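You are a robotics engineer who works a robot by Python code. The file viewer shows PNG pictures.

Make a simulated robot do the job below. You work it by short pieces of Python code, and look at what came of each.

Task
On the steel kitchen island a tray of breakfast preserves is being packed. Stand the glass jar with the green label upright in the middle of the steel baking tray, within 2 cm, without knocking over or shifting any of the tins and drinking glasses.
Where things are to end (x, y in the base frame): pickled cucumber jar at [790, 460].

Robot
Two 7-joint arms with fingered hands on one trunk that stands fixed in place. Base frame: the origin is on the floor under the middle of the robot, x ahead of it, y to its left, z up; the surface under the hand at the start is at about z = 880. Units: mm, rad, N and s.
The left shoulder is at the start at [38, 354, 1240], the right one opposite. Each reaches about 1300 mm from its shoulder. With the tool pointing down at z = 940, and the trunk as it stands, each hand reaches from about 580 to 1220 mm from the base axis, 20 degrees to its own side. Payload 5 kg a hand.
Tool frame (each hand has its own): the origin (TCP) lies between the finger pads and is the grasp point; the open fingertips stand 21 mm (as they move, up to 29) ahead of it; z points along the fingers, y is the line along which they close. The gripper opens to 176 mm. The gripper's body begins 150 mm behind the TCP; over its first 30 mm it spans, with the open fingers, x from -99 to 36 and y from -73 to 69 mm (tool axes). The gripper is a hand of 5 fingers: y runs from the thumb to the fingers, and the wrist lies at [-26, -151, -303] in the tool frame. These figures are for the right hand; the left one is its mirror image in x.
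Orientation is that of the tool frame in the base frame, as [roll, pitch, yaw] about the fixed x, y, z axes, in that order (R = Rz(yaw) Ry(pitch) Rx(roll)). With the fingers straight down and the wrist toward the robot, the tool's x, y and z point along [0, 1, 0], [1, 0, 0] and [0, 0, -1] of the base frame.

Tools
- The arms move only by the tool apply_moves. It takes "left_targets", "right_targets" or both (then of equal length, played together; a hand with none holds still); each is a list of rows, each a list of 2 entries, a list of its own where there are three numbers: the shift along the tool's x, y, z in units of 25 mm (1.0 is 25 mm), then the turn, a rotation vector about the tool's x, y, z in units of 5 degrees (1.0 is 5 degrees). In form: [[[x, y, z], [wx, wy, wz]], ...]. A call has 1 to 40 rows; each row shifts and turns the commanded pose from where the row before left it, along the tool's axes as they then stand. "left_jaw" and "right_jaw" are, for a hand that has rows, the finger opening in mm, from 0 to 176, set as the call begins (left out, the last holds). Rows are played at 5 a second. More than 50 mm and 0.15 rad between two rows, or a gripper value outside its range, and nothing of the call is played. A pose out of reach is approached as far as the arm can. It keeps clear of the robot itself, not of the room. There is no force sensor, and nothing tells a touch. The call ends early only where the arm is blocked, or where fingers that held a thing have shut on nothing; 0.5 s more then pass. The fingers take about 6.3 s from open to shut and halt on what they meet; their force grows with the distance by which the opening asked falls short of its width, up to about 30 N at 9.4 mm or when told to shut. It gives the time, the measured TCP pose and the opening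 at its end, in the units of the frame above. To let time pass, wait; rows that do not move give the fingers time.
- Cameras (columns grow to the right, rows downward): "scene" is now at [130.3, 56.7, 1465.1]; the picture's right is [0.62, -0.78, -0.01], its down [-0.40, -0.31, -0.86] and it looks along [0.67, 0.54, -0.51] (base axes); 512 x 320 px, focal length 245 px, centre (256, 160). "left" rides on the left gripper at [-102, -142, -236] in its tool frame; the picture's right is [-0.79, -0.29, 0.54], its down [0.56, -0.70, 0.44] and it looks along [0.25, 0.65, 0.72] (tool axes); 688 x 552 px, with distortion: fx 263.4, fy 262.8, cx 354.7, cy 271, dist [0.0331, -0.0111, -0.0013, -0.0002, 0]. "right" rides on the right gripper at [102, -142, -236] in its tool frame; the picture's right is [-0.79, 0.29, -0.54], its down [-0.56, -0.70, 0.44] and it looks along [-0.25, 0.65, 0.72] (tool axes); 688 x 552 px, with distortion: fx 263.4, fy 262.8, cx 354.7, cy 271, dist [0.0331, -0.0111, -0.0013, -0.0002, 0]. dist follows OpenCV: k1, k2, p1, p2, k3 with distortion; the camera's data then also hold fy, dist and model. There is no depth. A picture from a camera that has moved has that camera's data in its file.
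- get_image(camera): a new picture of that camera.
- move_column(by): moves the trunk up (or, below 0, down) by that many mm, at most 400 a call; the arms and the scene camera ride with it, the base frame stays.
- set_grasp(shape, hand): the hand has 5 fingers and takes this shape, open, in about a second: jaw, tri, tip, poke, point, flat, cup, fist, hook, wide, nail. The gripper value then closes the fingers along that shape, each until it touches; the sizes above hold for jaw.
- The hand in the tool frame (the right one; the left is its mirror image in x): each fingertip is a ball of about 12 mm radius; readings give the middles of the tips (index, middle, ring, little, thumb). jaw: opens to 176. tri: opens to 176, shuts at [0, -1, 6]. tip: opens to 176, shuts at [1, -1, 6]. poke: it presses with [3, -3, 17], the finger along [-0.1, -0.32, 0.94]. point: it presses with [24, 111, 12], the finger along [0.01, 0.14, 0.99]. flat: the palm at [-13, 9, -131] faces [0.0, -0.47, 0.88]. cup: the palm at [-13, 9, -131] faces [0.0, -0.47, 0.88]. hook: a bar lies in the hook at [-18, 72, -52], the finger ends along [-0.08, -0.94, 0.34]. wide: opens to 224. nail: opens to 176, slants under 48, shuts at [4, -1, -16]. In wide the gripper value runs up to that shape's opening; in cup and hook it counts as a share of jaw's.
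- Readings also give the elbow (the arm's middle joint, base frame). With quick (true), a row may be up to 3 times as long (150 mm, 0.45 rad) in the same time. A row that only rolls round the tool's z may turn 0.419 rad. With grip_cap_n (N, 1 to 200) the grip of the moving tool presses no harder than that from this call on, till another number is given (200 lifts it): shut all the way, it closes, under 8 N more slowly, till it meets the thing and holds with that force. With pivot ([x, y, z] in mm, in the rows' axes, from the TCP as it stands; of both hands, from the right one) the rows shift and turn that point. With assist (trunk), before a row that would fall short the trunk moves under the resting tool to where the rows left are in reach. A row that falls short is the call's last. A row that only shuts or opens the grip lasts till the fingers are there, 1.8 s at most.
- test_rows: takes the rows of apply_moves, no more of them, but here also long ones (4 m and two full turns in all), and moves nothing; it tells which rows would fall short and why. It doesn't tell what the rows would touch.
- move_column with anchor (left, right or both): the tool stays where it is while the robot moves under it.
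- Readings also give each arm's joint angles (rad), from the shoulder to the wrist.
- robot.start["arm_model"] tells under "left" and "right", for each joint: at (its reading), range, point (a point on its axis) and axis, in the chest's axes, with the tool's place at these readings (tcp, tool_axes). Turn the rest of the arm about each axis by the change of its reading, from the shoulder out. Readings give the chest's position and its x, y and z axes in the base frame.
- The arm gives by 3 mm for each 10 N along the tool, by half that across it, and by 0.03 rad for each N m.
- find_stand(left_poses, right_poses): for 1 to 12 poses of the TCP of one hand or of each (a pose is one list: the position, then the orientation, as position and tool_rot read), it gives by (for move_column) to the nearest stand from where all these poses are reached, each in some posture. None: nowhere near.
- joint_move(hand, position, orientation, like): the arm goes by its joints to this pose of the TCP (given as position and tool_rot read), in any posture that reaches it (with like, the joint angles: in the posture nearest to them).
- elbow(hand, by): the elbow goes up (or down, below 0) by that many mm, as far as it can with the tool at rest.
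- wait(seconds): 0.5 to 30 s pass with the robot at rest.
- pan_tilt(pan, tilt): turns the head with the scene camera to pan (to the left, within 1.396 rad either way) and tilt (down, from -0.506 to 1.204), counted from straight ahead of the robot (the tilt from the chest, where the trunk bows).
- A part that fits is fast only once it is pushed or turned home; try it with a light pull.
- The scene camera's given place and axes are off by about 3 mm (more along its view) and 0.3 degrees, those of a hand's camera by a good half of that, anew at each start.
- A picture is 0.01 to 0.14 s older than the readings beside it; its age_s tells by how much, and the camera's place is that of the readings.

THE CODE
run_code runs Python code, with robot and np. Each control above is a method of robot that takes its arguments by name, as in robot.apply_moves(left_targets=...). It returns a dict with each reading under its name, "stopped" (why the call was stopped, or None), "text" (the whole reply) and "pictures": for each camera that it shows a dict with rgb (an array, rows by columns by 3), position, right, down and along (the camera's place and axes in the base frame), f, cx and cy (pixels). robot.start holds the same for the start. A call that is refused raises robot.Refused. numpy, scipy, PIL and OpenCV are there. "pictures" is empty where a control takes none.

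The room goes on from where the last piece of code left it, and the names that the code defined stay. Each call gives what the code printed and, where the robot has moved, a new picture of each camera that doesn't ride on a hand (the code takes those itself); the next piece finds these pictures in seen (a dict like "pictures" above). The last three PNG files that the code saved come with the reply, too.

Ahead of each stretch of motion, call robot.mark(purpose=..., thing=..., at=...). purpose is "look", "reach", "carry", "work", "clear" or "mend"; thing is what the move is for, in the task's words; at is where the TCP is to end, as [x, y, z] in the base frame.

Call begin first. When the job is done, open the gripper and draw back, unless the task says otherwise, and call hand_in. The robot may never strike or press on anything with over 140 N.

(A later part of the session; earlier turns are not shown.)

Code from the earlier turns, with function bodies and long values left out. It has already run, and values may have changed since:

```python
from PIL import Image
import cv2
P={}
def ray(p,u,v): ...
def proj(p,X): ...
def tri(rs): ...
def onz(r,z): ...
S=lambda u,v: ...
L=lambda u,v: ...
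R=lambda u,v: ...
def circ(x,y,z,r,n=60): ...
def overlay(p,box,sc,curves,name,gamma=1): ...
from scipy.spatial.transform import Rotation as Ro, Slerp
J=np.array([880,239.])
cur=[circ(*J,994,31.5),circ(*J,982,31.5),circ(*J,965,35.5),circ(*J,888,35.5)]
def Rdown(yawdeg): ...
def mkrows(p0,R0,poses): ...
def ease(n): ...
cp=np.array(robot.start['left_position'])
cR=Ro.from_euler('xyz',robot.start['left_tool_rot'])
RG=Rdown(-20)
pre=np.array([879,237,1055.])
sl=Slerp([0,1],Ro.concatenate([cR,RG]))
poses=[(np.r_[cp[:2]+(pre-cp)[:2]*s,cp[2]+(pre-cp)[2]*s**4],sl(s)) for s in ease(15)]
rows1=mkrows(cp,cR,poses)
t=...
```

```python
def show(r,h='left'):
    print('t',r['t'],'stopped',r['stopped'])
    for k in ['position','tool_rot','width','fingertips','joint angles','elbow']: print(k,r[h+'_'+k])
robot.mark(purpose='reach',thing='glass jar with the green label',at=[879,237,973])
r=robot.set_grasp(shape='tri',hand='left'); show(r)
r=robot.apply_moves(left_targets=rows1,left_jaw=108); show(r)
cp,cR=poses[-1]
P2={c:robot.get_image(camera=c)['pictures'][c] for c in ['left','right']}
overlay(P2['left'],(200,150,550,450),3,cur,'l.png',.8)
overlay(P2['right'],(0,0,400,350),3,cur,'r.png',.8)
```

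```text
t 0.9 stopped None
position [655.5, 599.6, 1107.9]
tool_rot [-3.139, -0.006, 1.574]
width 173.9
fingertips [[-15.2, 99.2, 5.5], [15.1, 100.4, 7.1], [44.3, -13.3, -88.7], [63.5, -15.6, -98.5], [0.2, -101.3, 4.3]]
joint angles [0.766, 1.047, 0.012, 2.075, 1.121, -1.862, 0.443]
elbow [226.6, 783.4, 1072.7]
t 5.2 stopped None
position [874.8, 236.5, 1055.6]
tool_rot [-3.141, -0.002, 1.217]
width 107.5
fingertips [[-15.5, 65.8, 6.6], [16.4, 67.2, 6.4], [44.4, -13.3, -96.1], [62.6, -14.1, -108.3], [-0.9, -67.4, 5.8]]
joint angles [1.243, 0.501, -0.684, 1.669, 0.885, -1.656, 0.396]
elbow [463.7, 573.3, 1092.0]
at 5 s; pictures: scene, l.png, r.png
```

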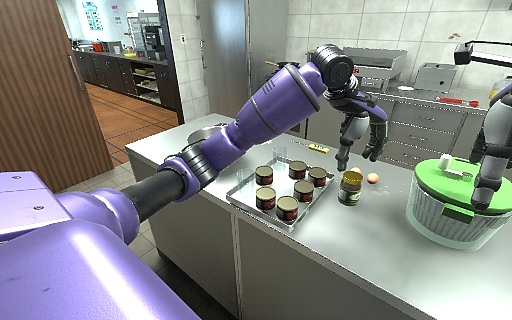

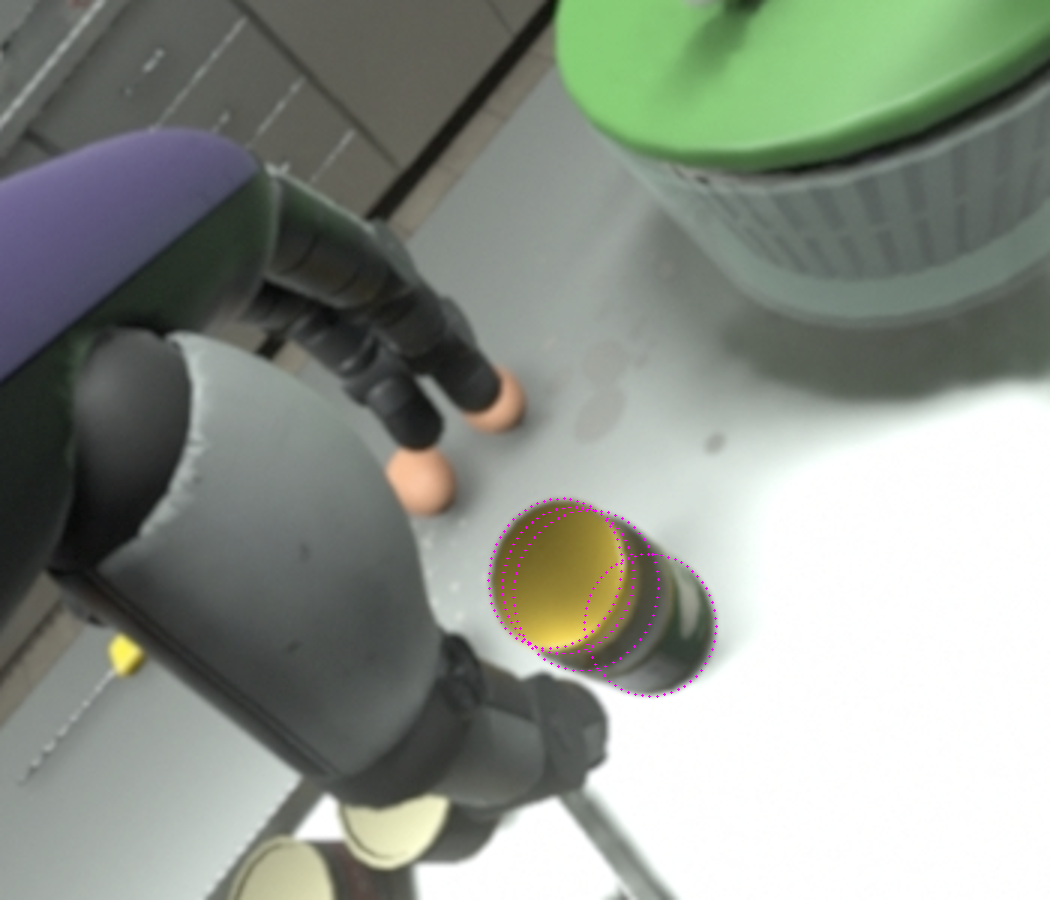

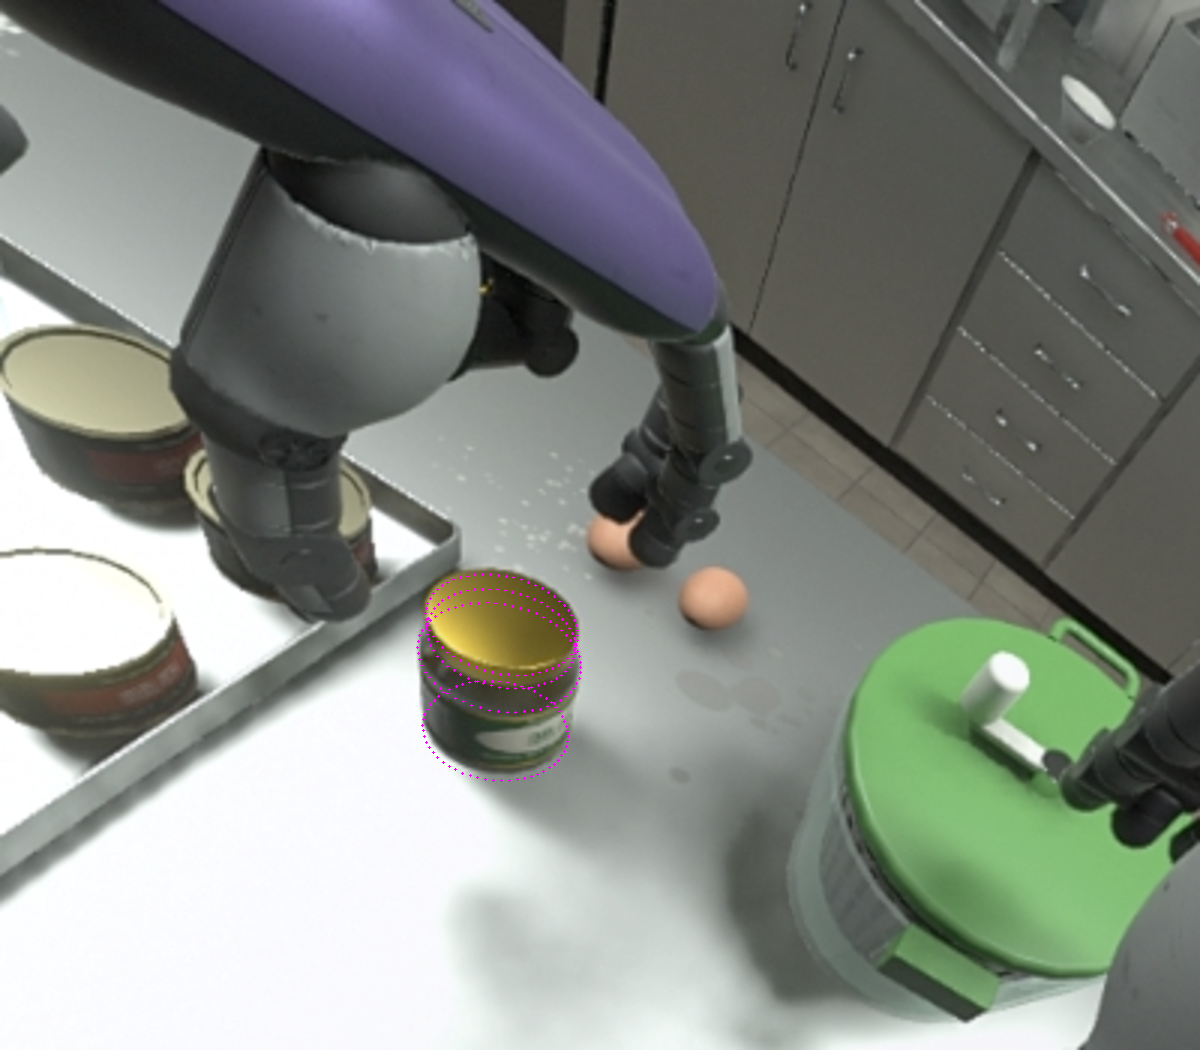

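```python
g=robot.get_image(camera='left')
print(g.get('left_position'),g.get('left_tool_rot'))
if g.get('left_position') is not None: r=g
def meas(r): return np.array(r['left_position'],float),Ro.from_euler('xyz',r['left_tool_rot'])
p0,R0=meas(r)
G=np.array([880,239,962.])
sl=Slerp([0,1],Ro.concatenate([R0,RG]))
poses=[(np.r_[p0[:2]+(G-p0)[:2]*min(1,2.5*s),p0[2]+(G-p0)[2]*s],sl(min(1,2.5*s))) for s in ease(7)]
robot.mark(purpose='reach',thing='glass jar with the green label',at=G.tolist())
r=robot.apply_moves(left_targets=mkrows(p0,R0,poses)); show(r)
P3={c:robot.get_image(camera=c)['pictures'][c] for c in ['left','right']}
overlay(P3['left'],(200,150,550,450),3,cur,'l.png',.8)
overlay(P3['right'],(0,0,400,350),3,cur,'r.png',.8)
```

```text
None None
t 6.9 stopped None
position [881.2, 239.2, 962.4]
tool_rot [-3.141, 0.003, 1.222]
width 107.5
fingertips [[-15.5, 65.8, 6.6], [16.4, 67.2, 6.4], [44.4, -13.3, -96.1], [62.6, -14.1, -108.3], [-0.9, -67.4, 5.8]]
joint angles [1.121, 0.531, -0.719, 1.688, 0.827, -1.534, 0.4]
elbow [436.9, 583.2, 1044.1]
at 7 s; pictures: scene, l.png, r.png
```

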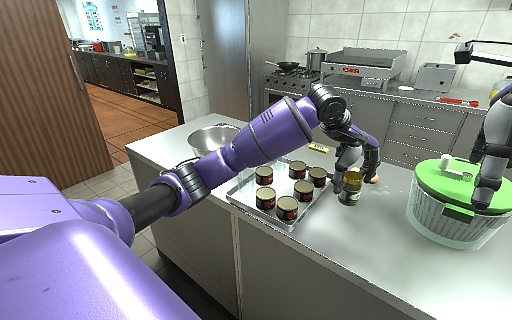

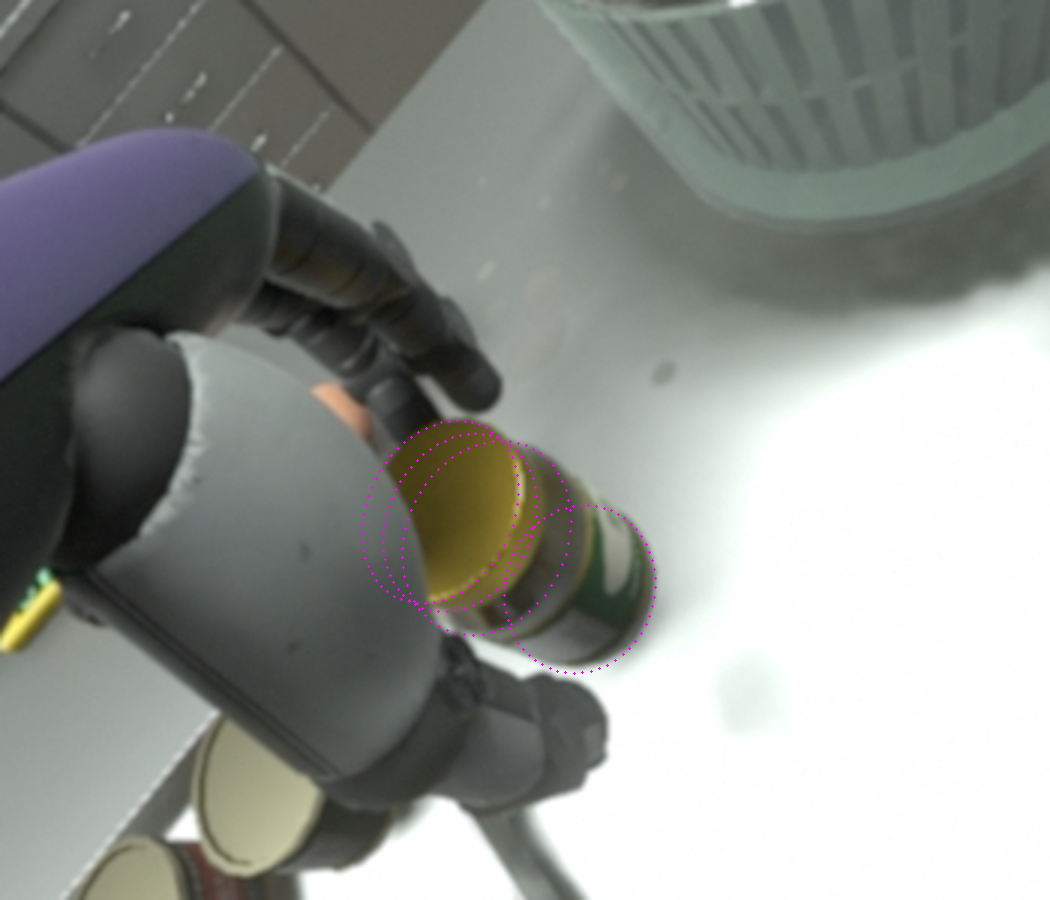

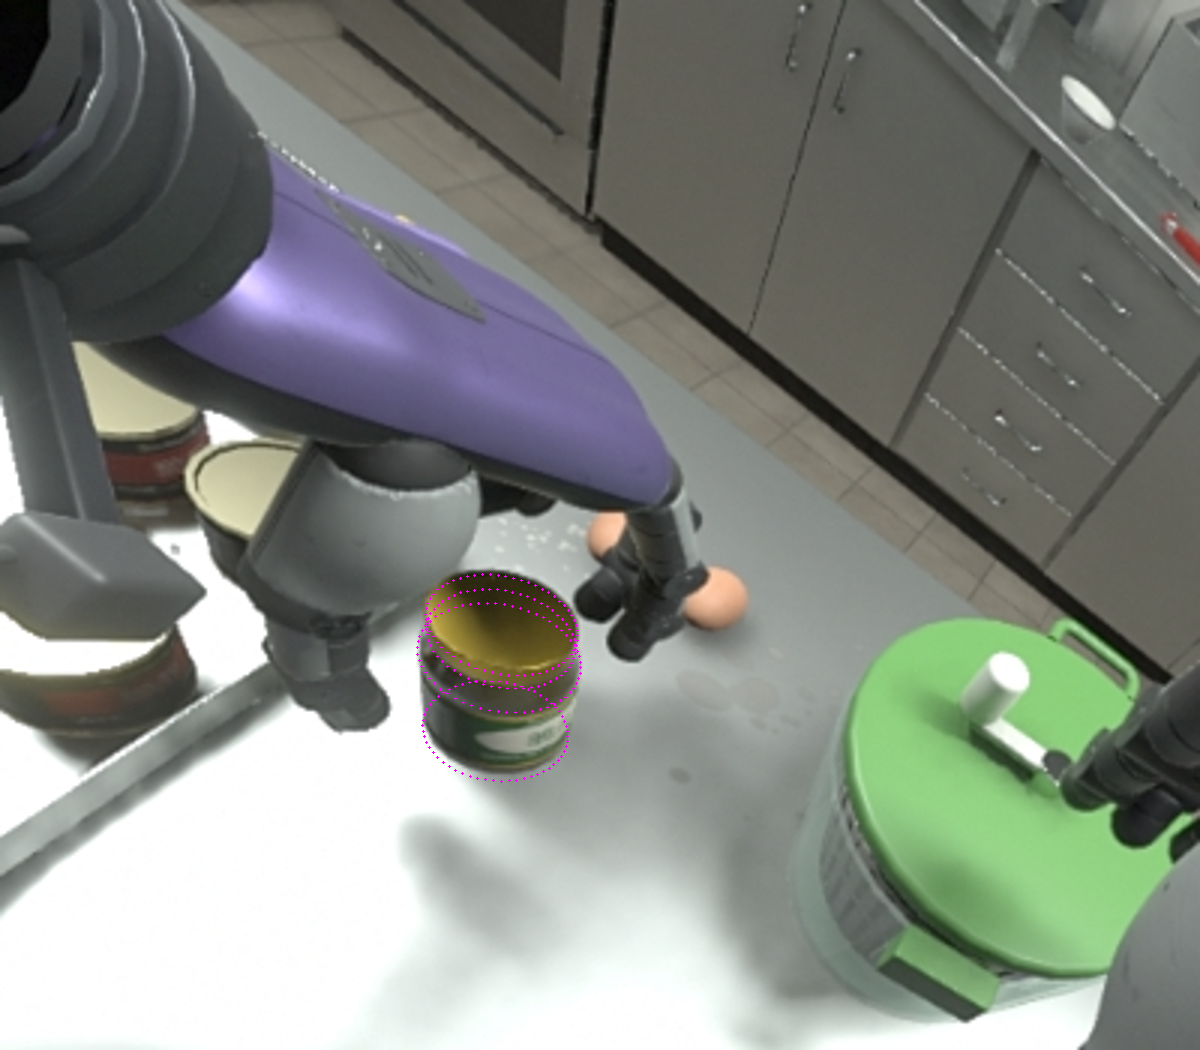

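```python
Z=[[0,0,0],[0,0,0]]
r=robot.apply_moves(left_targets=[Z],left_jaw=50); show(r)
P4={c:robot.get_image(camera=c)['pictures'][c] for c in ['left','right']}
overlay(P4['left'],(280,240,460,420),6,cur,'l.png',.8)
overlay(P4['right'],(80,140,260,300),6,cur,'r.png',.8)
rg=r
```

```text
t 8.6 stopped None
position [881.3, 239.5, 962.2]
tool_rot [3.139, -0.001, 1.226]
width 60.2
fingertips [[-15.4, 40.8, 7.3], [14.9, 41.9, 7.5], [43.4, -12.4, -107.0], [63.1, -12.0, -119.2], [-0.1, -46.3, 4.8]]
joint angles [1.119, 0.532, -0.717, 1.689, 0.826, -1.532, 0.401]
elbow [434.1, 587.9, 1044.1]
at 9 s; pictures: scene, l.png, r.png
```

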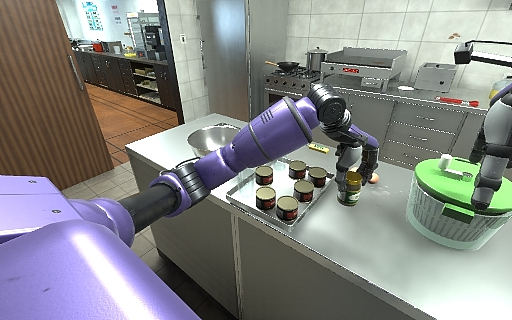

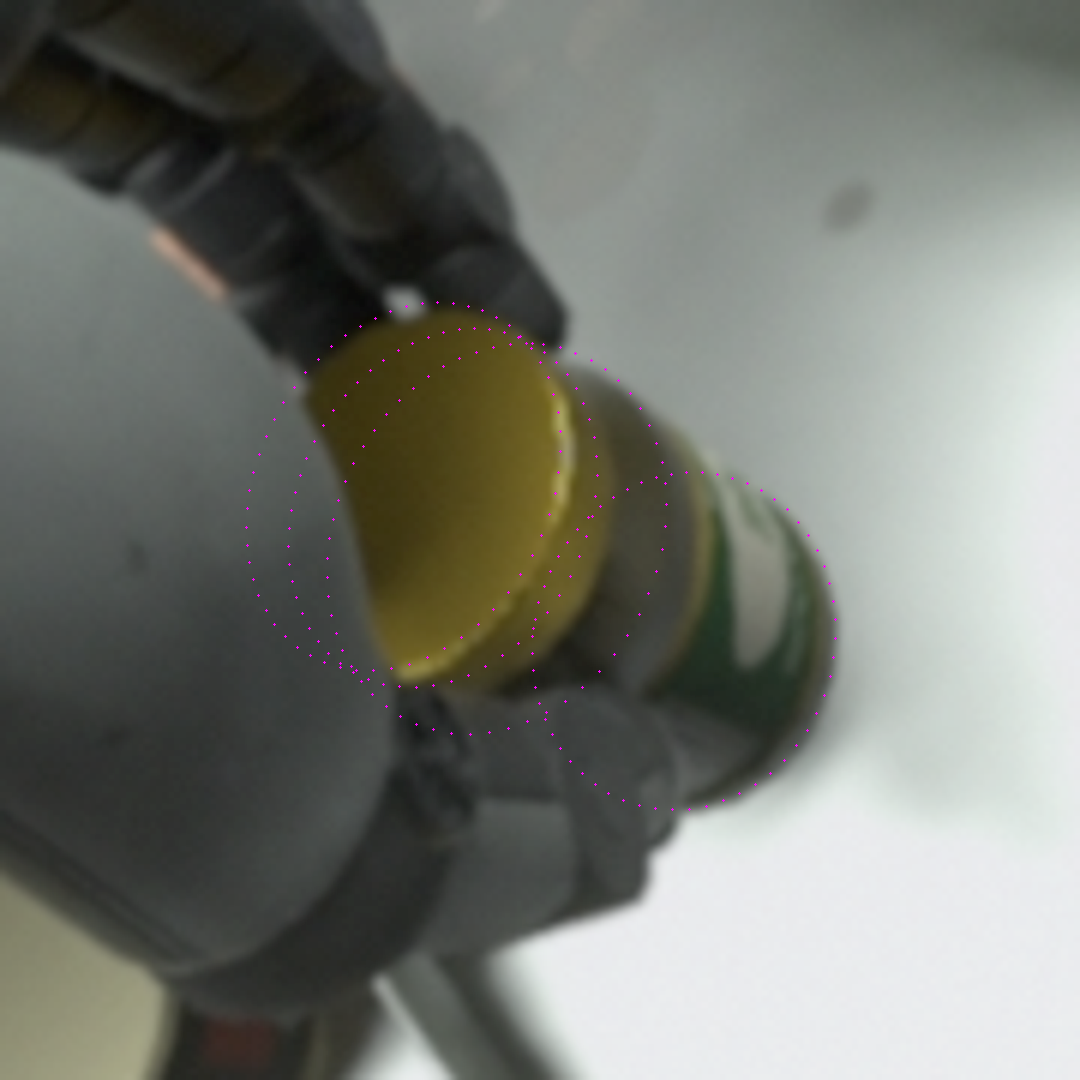

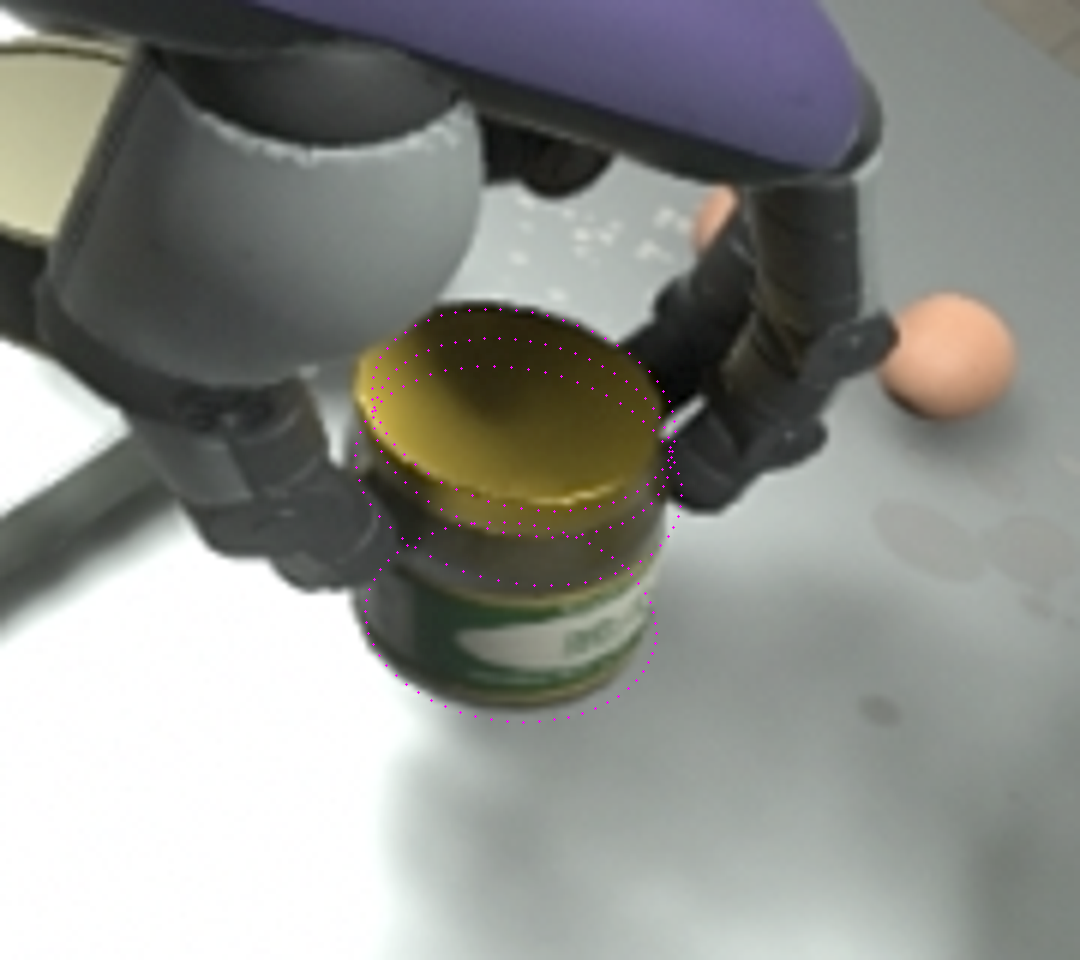

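```python
p0,R0=meas(r)
def ss(t): t=np.clip(t,0,1); return t*t*(3-2*t)
T=np.array([791,460.])
N=19
poses=[(np.r_[p0[:2]+(T-p0[:2])*ss((i-5)/14),p0[2]+103*ss(i/9)-15*ss((i-14)/5)],RG) for i in range(1,N+1)]
robot.mark(purpose='carry',thing='glass jar with the green label',at=[790,460,964])
r=robot.apply_moves(left_targets=mkrows(p0,RG,poses)); show(r)
P5={c:robot.get_image(camera=c)['pictures'][c] for c in ['left','scene']}
pg,Rg=meas(rg); p1,R1=meas(r)
jar_t=[Rg.inv().apply(C+[-1.5,1,0]-pg) for C in cur]
tins=[(903,376),(903,463),(790,372),(676,368),(674,456),(785,547)]
def held(r):
    p1,R1=meas(r); return [R1.apply(C)+p1 for C in jar_t]
cc=held(r)+[circ(x,y,939,35.5) for x,y in tins]+[circ(790,460,883,35)]
overlay(P5['left'],(240,170,540,470),4,cc,'l.png',.9)
overlay(P5['scene'],(200,100,380,250),7,cc,'s.png',1)
```

```text
t 12.9 stopped None
position [789.3, 459.2, 1050.1]
tool_rot [3.14, 0.0, 1.224]
width 58.8
fingertips [[-16.8, 40.7, 7.1], [16.3, 41.1, 7.1], [43.5, -7.7, -114.7], [65.4, -9.5, -123.8], [-0.7, -46.0, 5.4]]
joint angles [1.035, 0.888, -0.45, 1.848, 1.127, -1.607, 0.239]
elbow [325.3, 731.0, 1080.7]
at 13 s; pictures: scene, l.png, s.png
```

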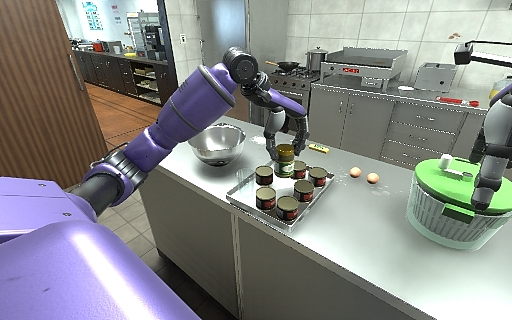

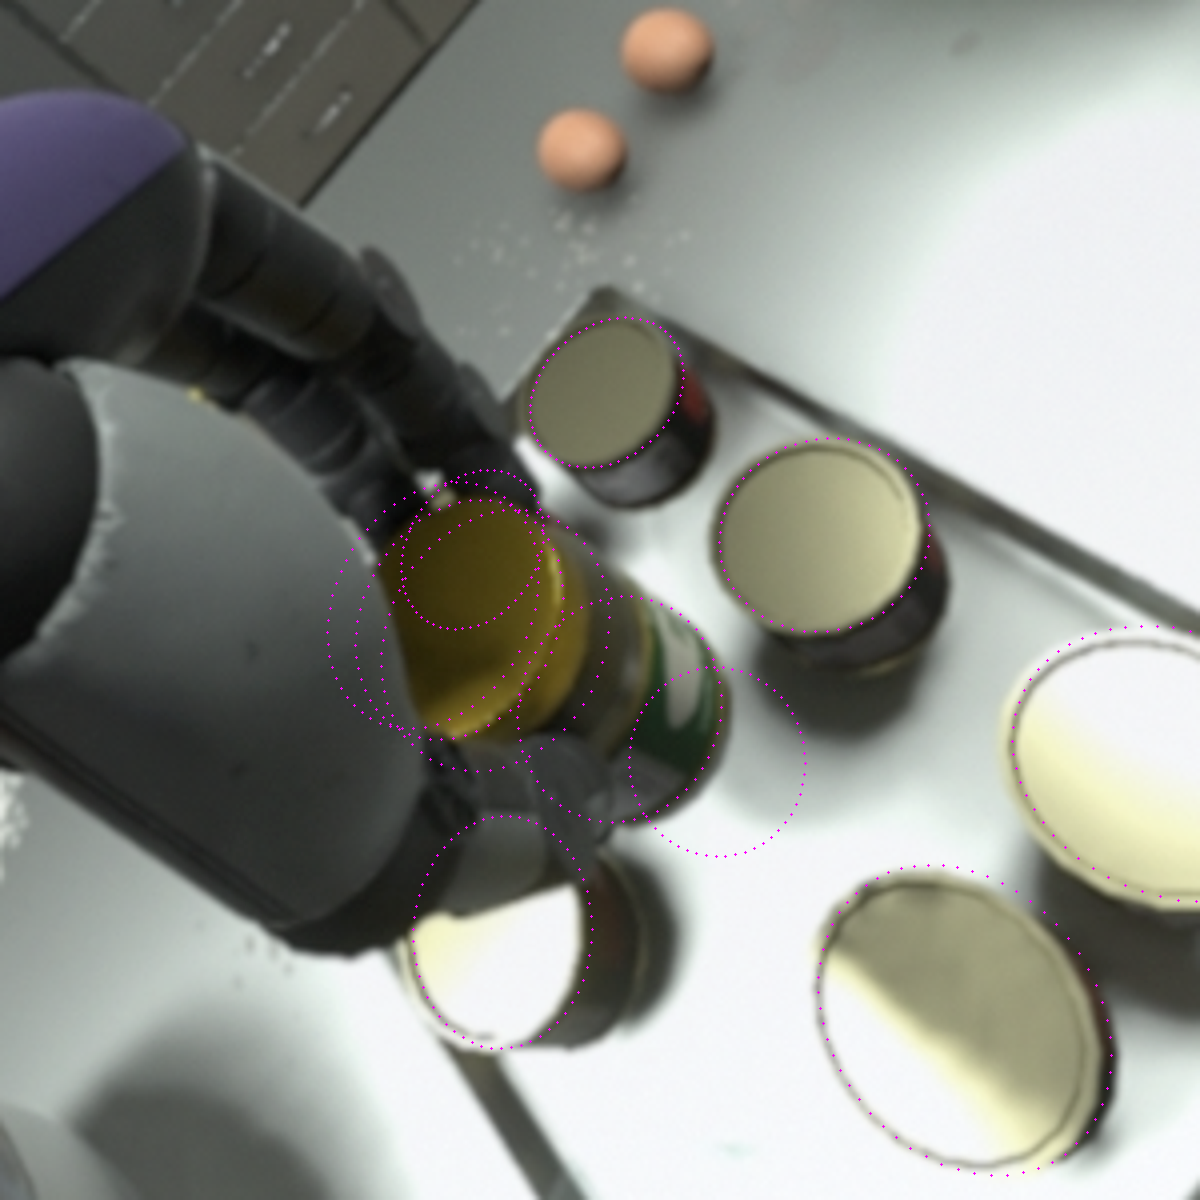

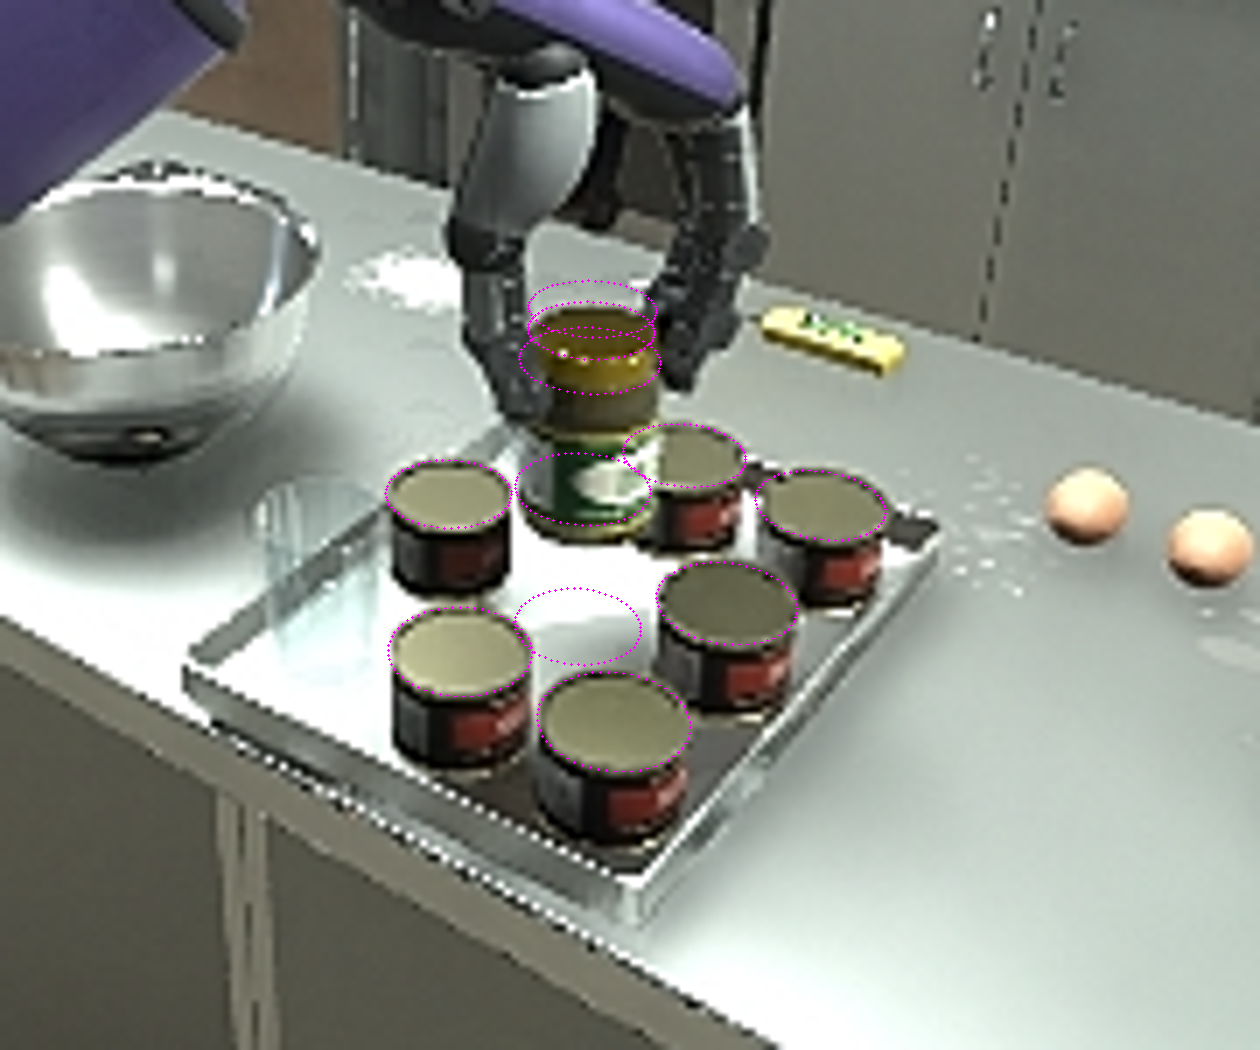

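```python
P6={c:robot.get_image(camera=c)['pictures'][c] for c in ['left','scene']}
def crop(p,box,sc,g=.7):
    im=np.array(Image.fromarray(p['rgb']).crop(box).resize(((box[2]-box[0])*sc,(box[3]-box[1])*sc),Image.BICUBIC))
    return (255*(im/255.)**g).astype(np.uint8)
b=(325,280,435,390)
Image.fromarray(np.hstack([crop(P4['left'],b,7),crop(P6['left'],b,7)])).save('a.png')
cc=[C+[0,0,-7] for C in held(r)]
overlay(P6['left'],b,9,cc,'l.png',.7)
overlay(P6['scene'],(260,132,310,182),18,cc,'s.png',.8)
```

```text
at 13 s; pictures: a.png, l.png, s.png
```

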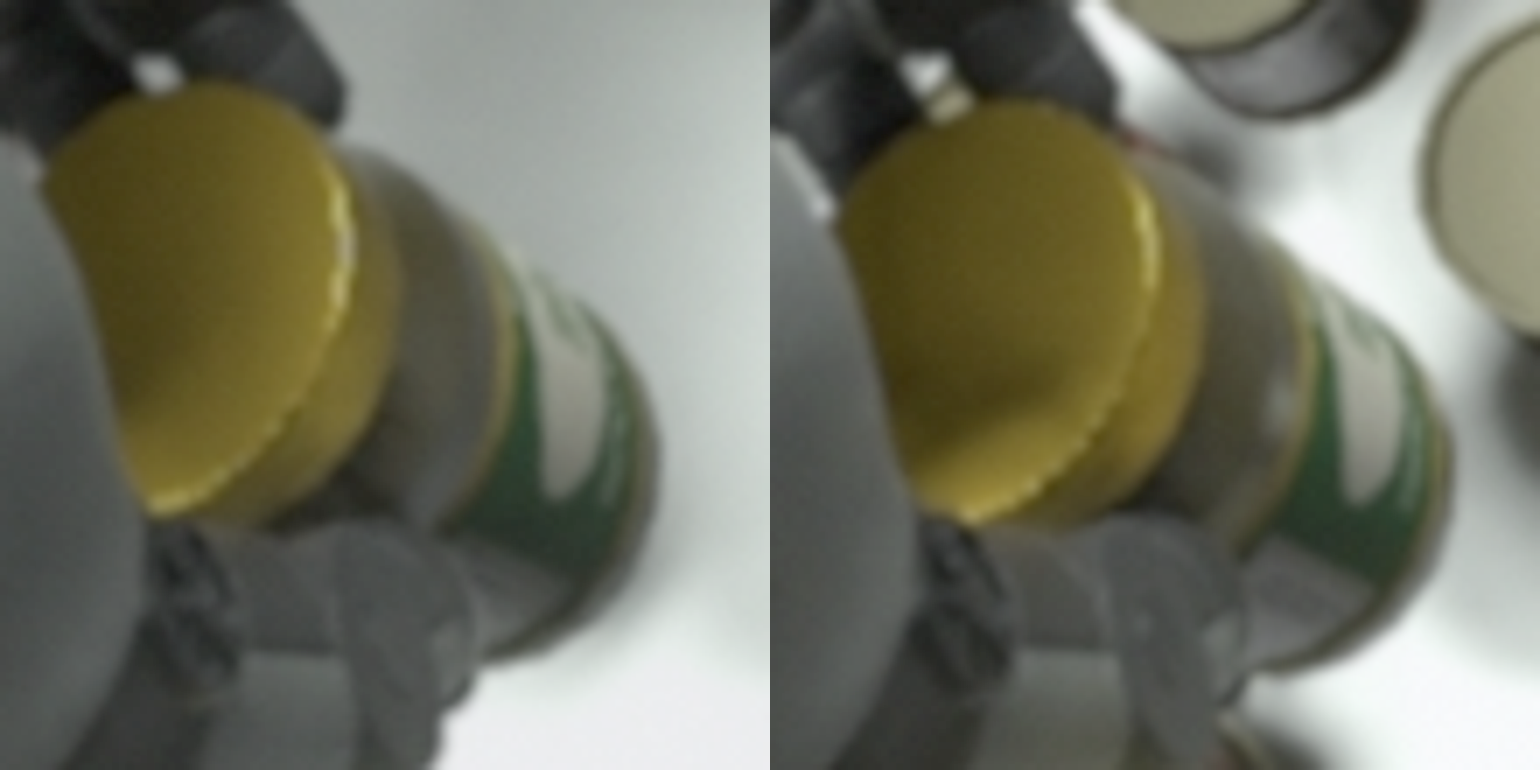

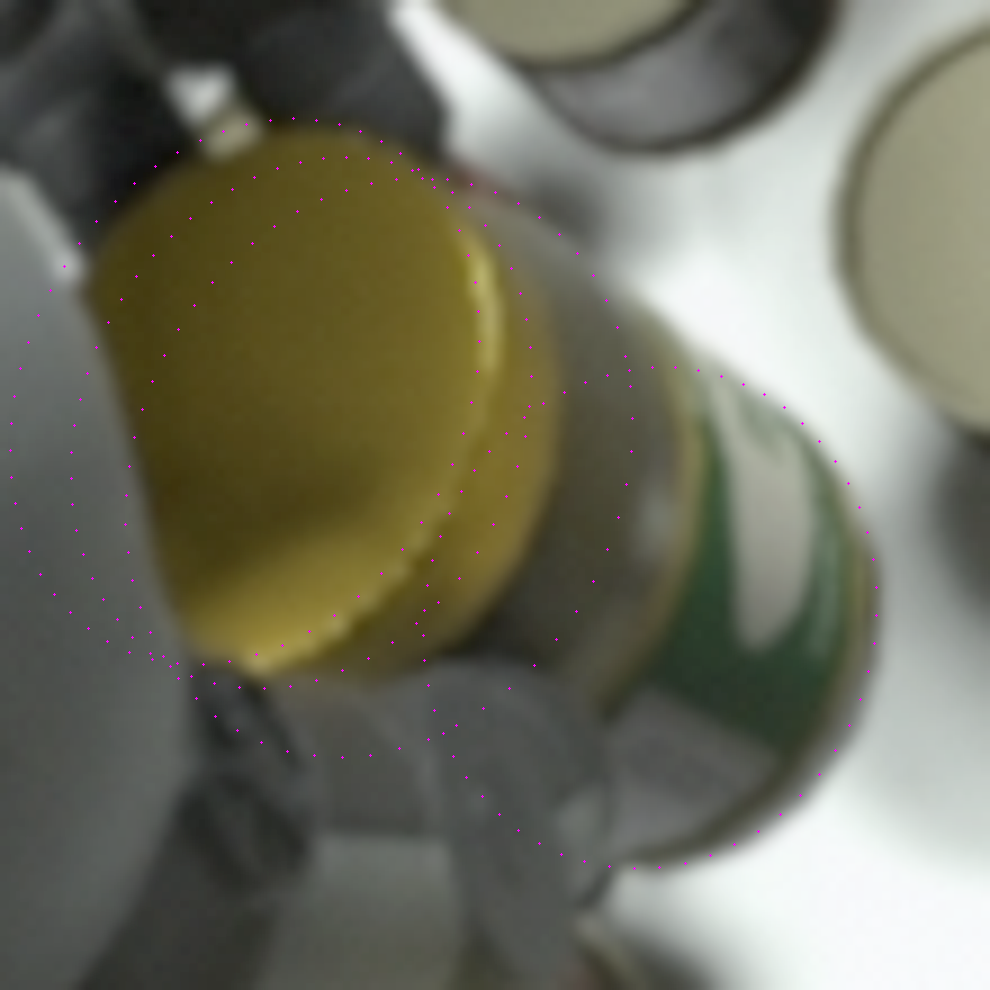

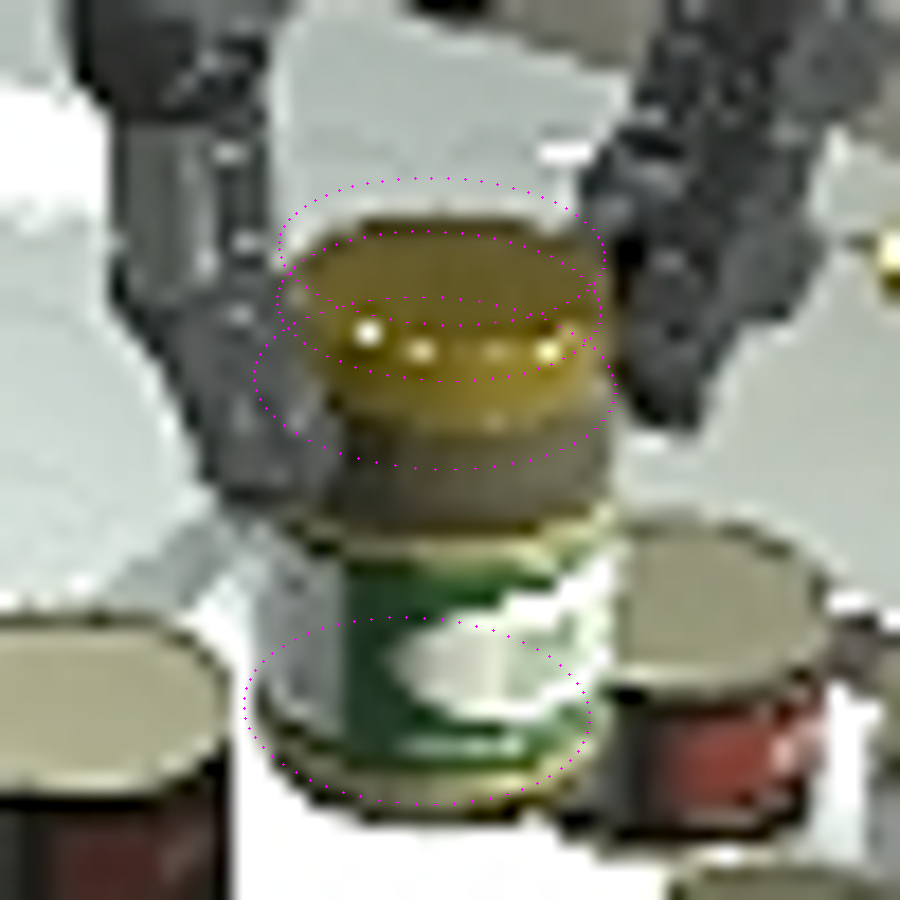

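```python
p0,R0=meas(r)
T=np.array([791.3,459.8])
zs=[1046,1036,1022,1007,994,985,979,975,973,972]
poses=[(np.r_[p0[:2]+(T-p0[:2])*min(1,(i+1)/3),z],RG) for i,z in enumerate(zs)]
robot.mark(purpose='carry',thing='glass jar with the green label',at=[791,460,972])
r=robot.apply_moves(left_targets=mkrows(p0,RG,poses)); show(r)
P7={c:robot.get_image(camera=c)['pictures'][c] for c in ['left','scene']}
Image.fromarray(np.hstack([crop(P6['left'],b,7),crop(P7['left'],b,7)])).save('a.png')
goal=[C+[790-880,460-239,2] for C in cur]
cc=goal+[circ(x,y,939,35.5) for x,y in tins]
overlay(P7['left'],(240,170,540,470),4,cc,'l.png',.8)
overlay(P7['scene'],(235,140,335,230),11,cc,'s.png',.9)
```

```text
t 15.2 stopped None
position [792.9, 458.8, 974.7]
tool_rot [3.139, -0.001, 1.224]
width 59.4
fingertips [[-16.8, 40.7, 7.1], [16.3, 41.1, 7.1], [43.5, -7.7, -114.7], [65.4, -9.5, -123.8], [-0.7, -46.0, 5.4]]
joint angles [0.906, 0.906, -0.456, 1.868, 1.077, -1.494, 0.229]
elbow [296.8, 736.8, 1048.9]
at 15 s; pictures: scene, a.png, l.png, s.png
```

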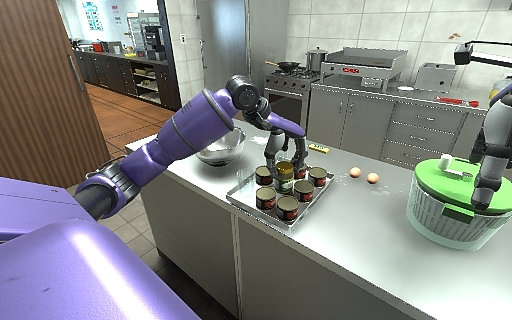

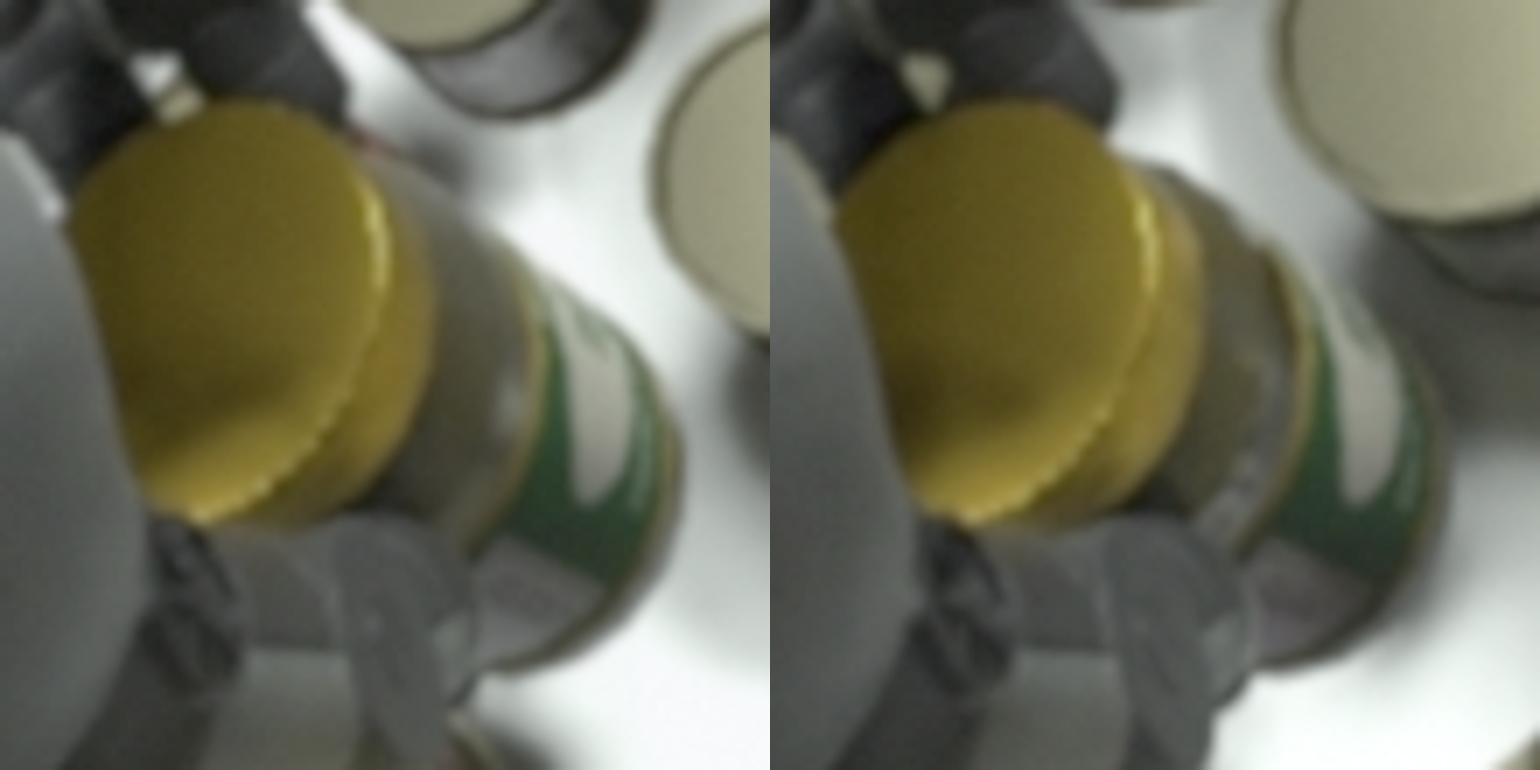

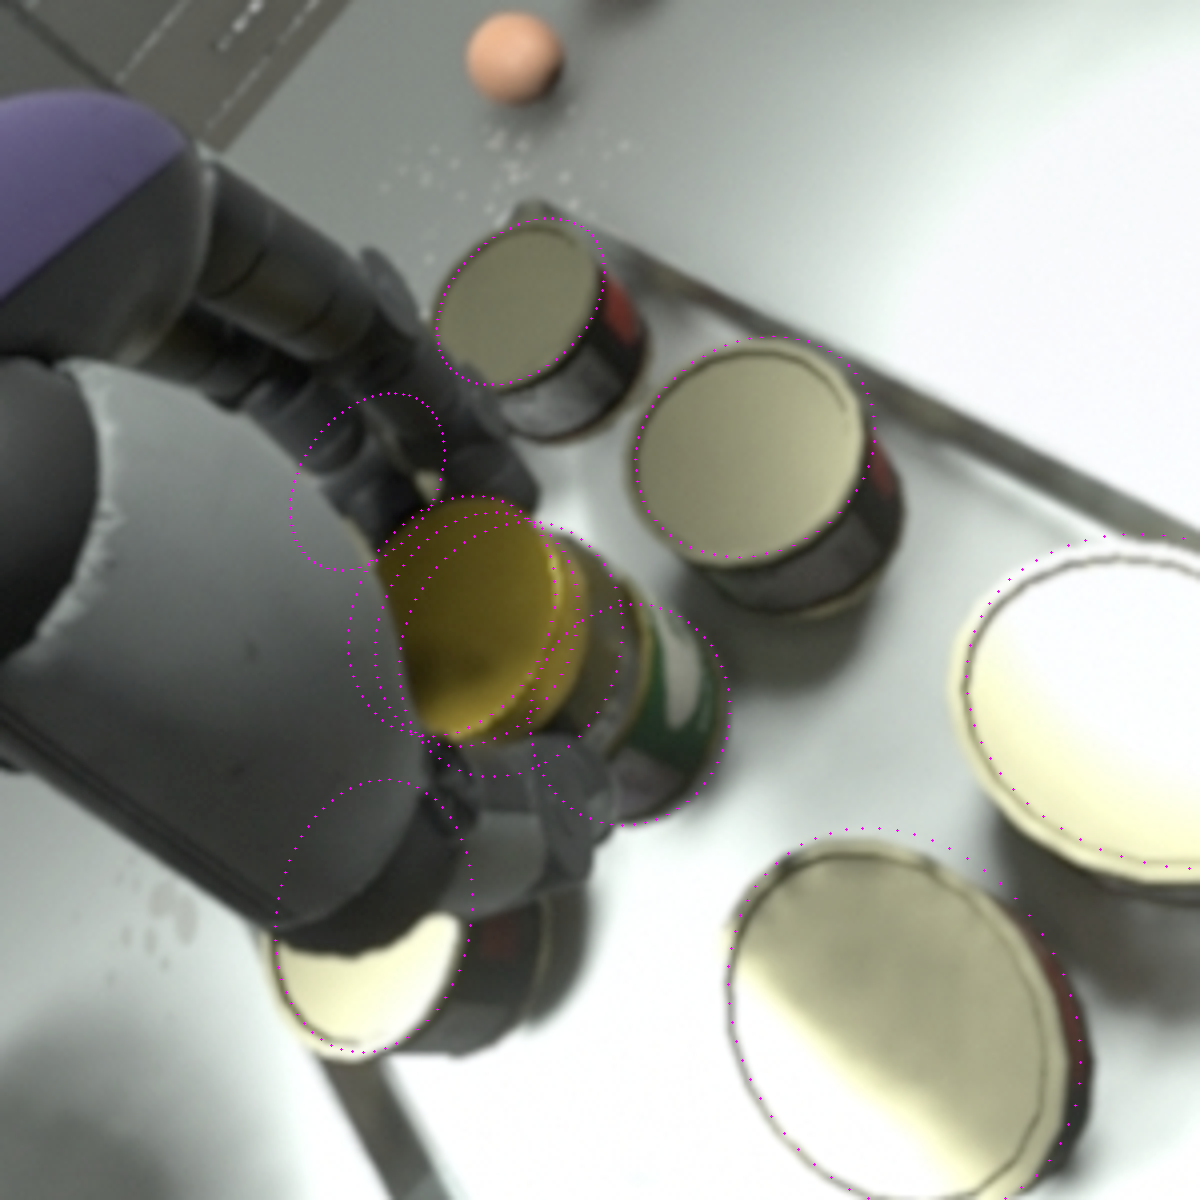

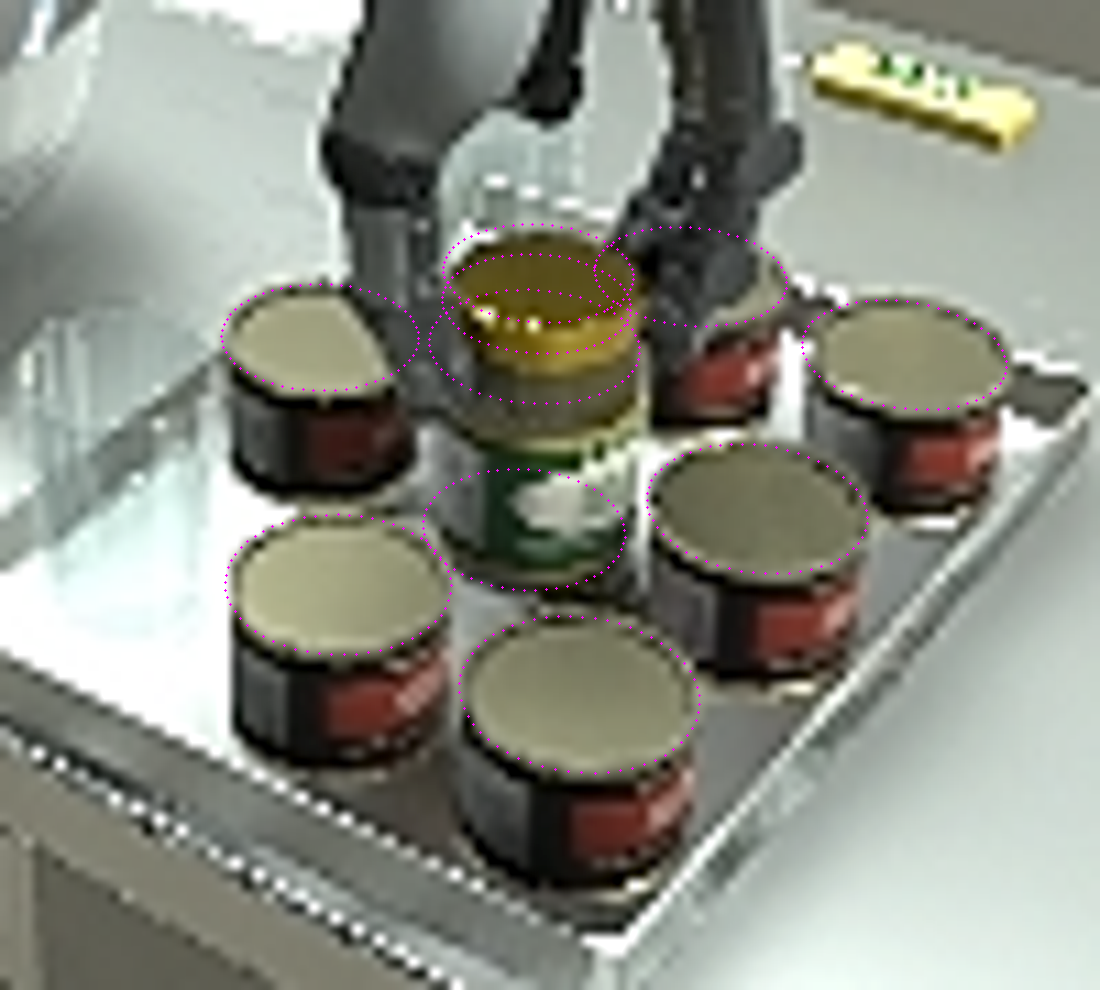

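```python
robot.mark(purpose='clear',thing='glass jar with the green label',at=[765,465,1150])
r=robot.apply_moves(left_targets=[Z],left_jaw=98); show(r)
if r['left_width']>90 and not r['stopped']:
    p0,R0=meas(r)
    N=10
    poses=[(np.r_[p0[:2]+(np.array([765,465])-p0[:2])*ss((i-5)/5),p0[2]+(1150-p0[2])*ss(i/N)],RG) for i in range(1,N+1)]
    r=robot.apply_moves(left_targets=mkrows(p0,RG,poses)); show(r)
P8={c:robot.get_image(camera=c)['pictures'][c] for c in ['left','scene']}
overlay(P8['left'],(290,190,590,490),4,cc,'l.png',1)
bb=(220,135,345,235)
Image.fromarray(np.hstack([crop(P['scene'],bb,6,1.4),crop(P8['scene'],bb,6,1.4)])).save('a.png')
```

```text
t 16.9 stopped None
position [792.1, 459.5, 972.2]
tool_rot [-3.14, -0.001, 1.223]
width 98.1
fingertips [[-14.0, 61.6, 6.6], [14.9, 60.5, 7.3], [43.2, -12.9, -96.8], [64.3, -13.3, -108.8], [-0.3, -64.2, 4.7]]
joint angles [0.904, 0.906, -0.457, 1.868, 1.075, -1.492, 0.227]
elbow [297.1, 739.5, 1049.7]
t 19.3 stopped None
position [766.7, 466.2, 1150.1]
tool_rot [3.141, -0.001, 1.225]
width 98.2
fingertips [[-14.0, 61.6, 6.6], [15.1, 62.1, 6.6], [43.2, -12.9, -96.8], [63.3, -13.7, -108.1], [0.0, -63.2, 5.1]]
joint angles [1.194, 0.876, -0.428, 1.836, 1.197, -1.763, 0.264]
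elbow [350.5, 728.4, 1126.7]
at 19 s; pictures: scene, l.png, a.png
```

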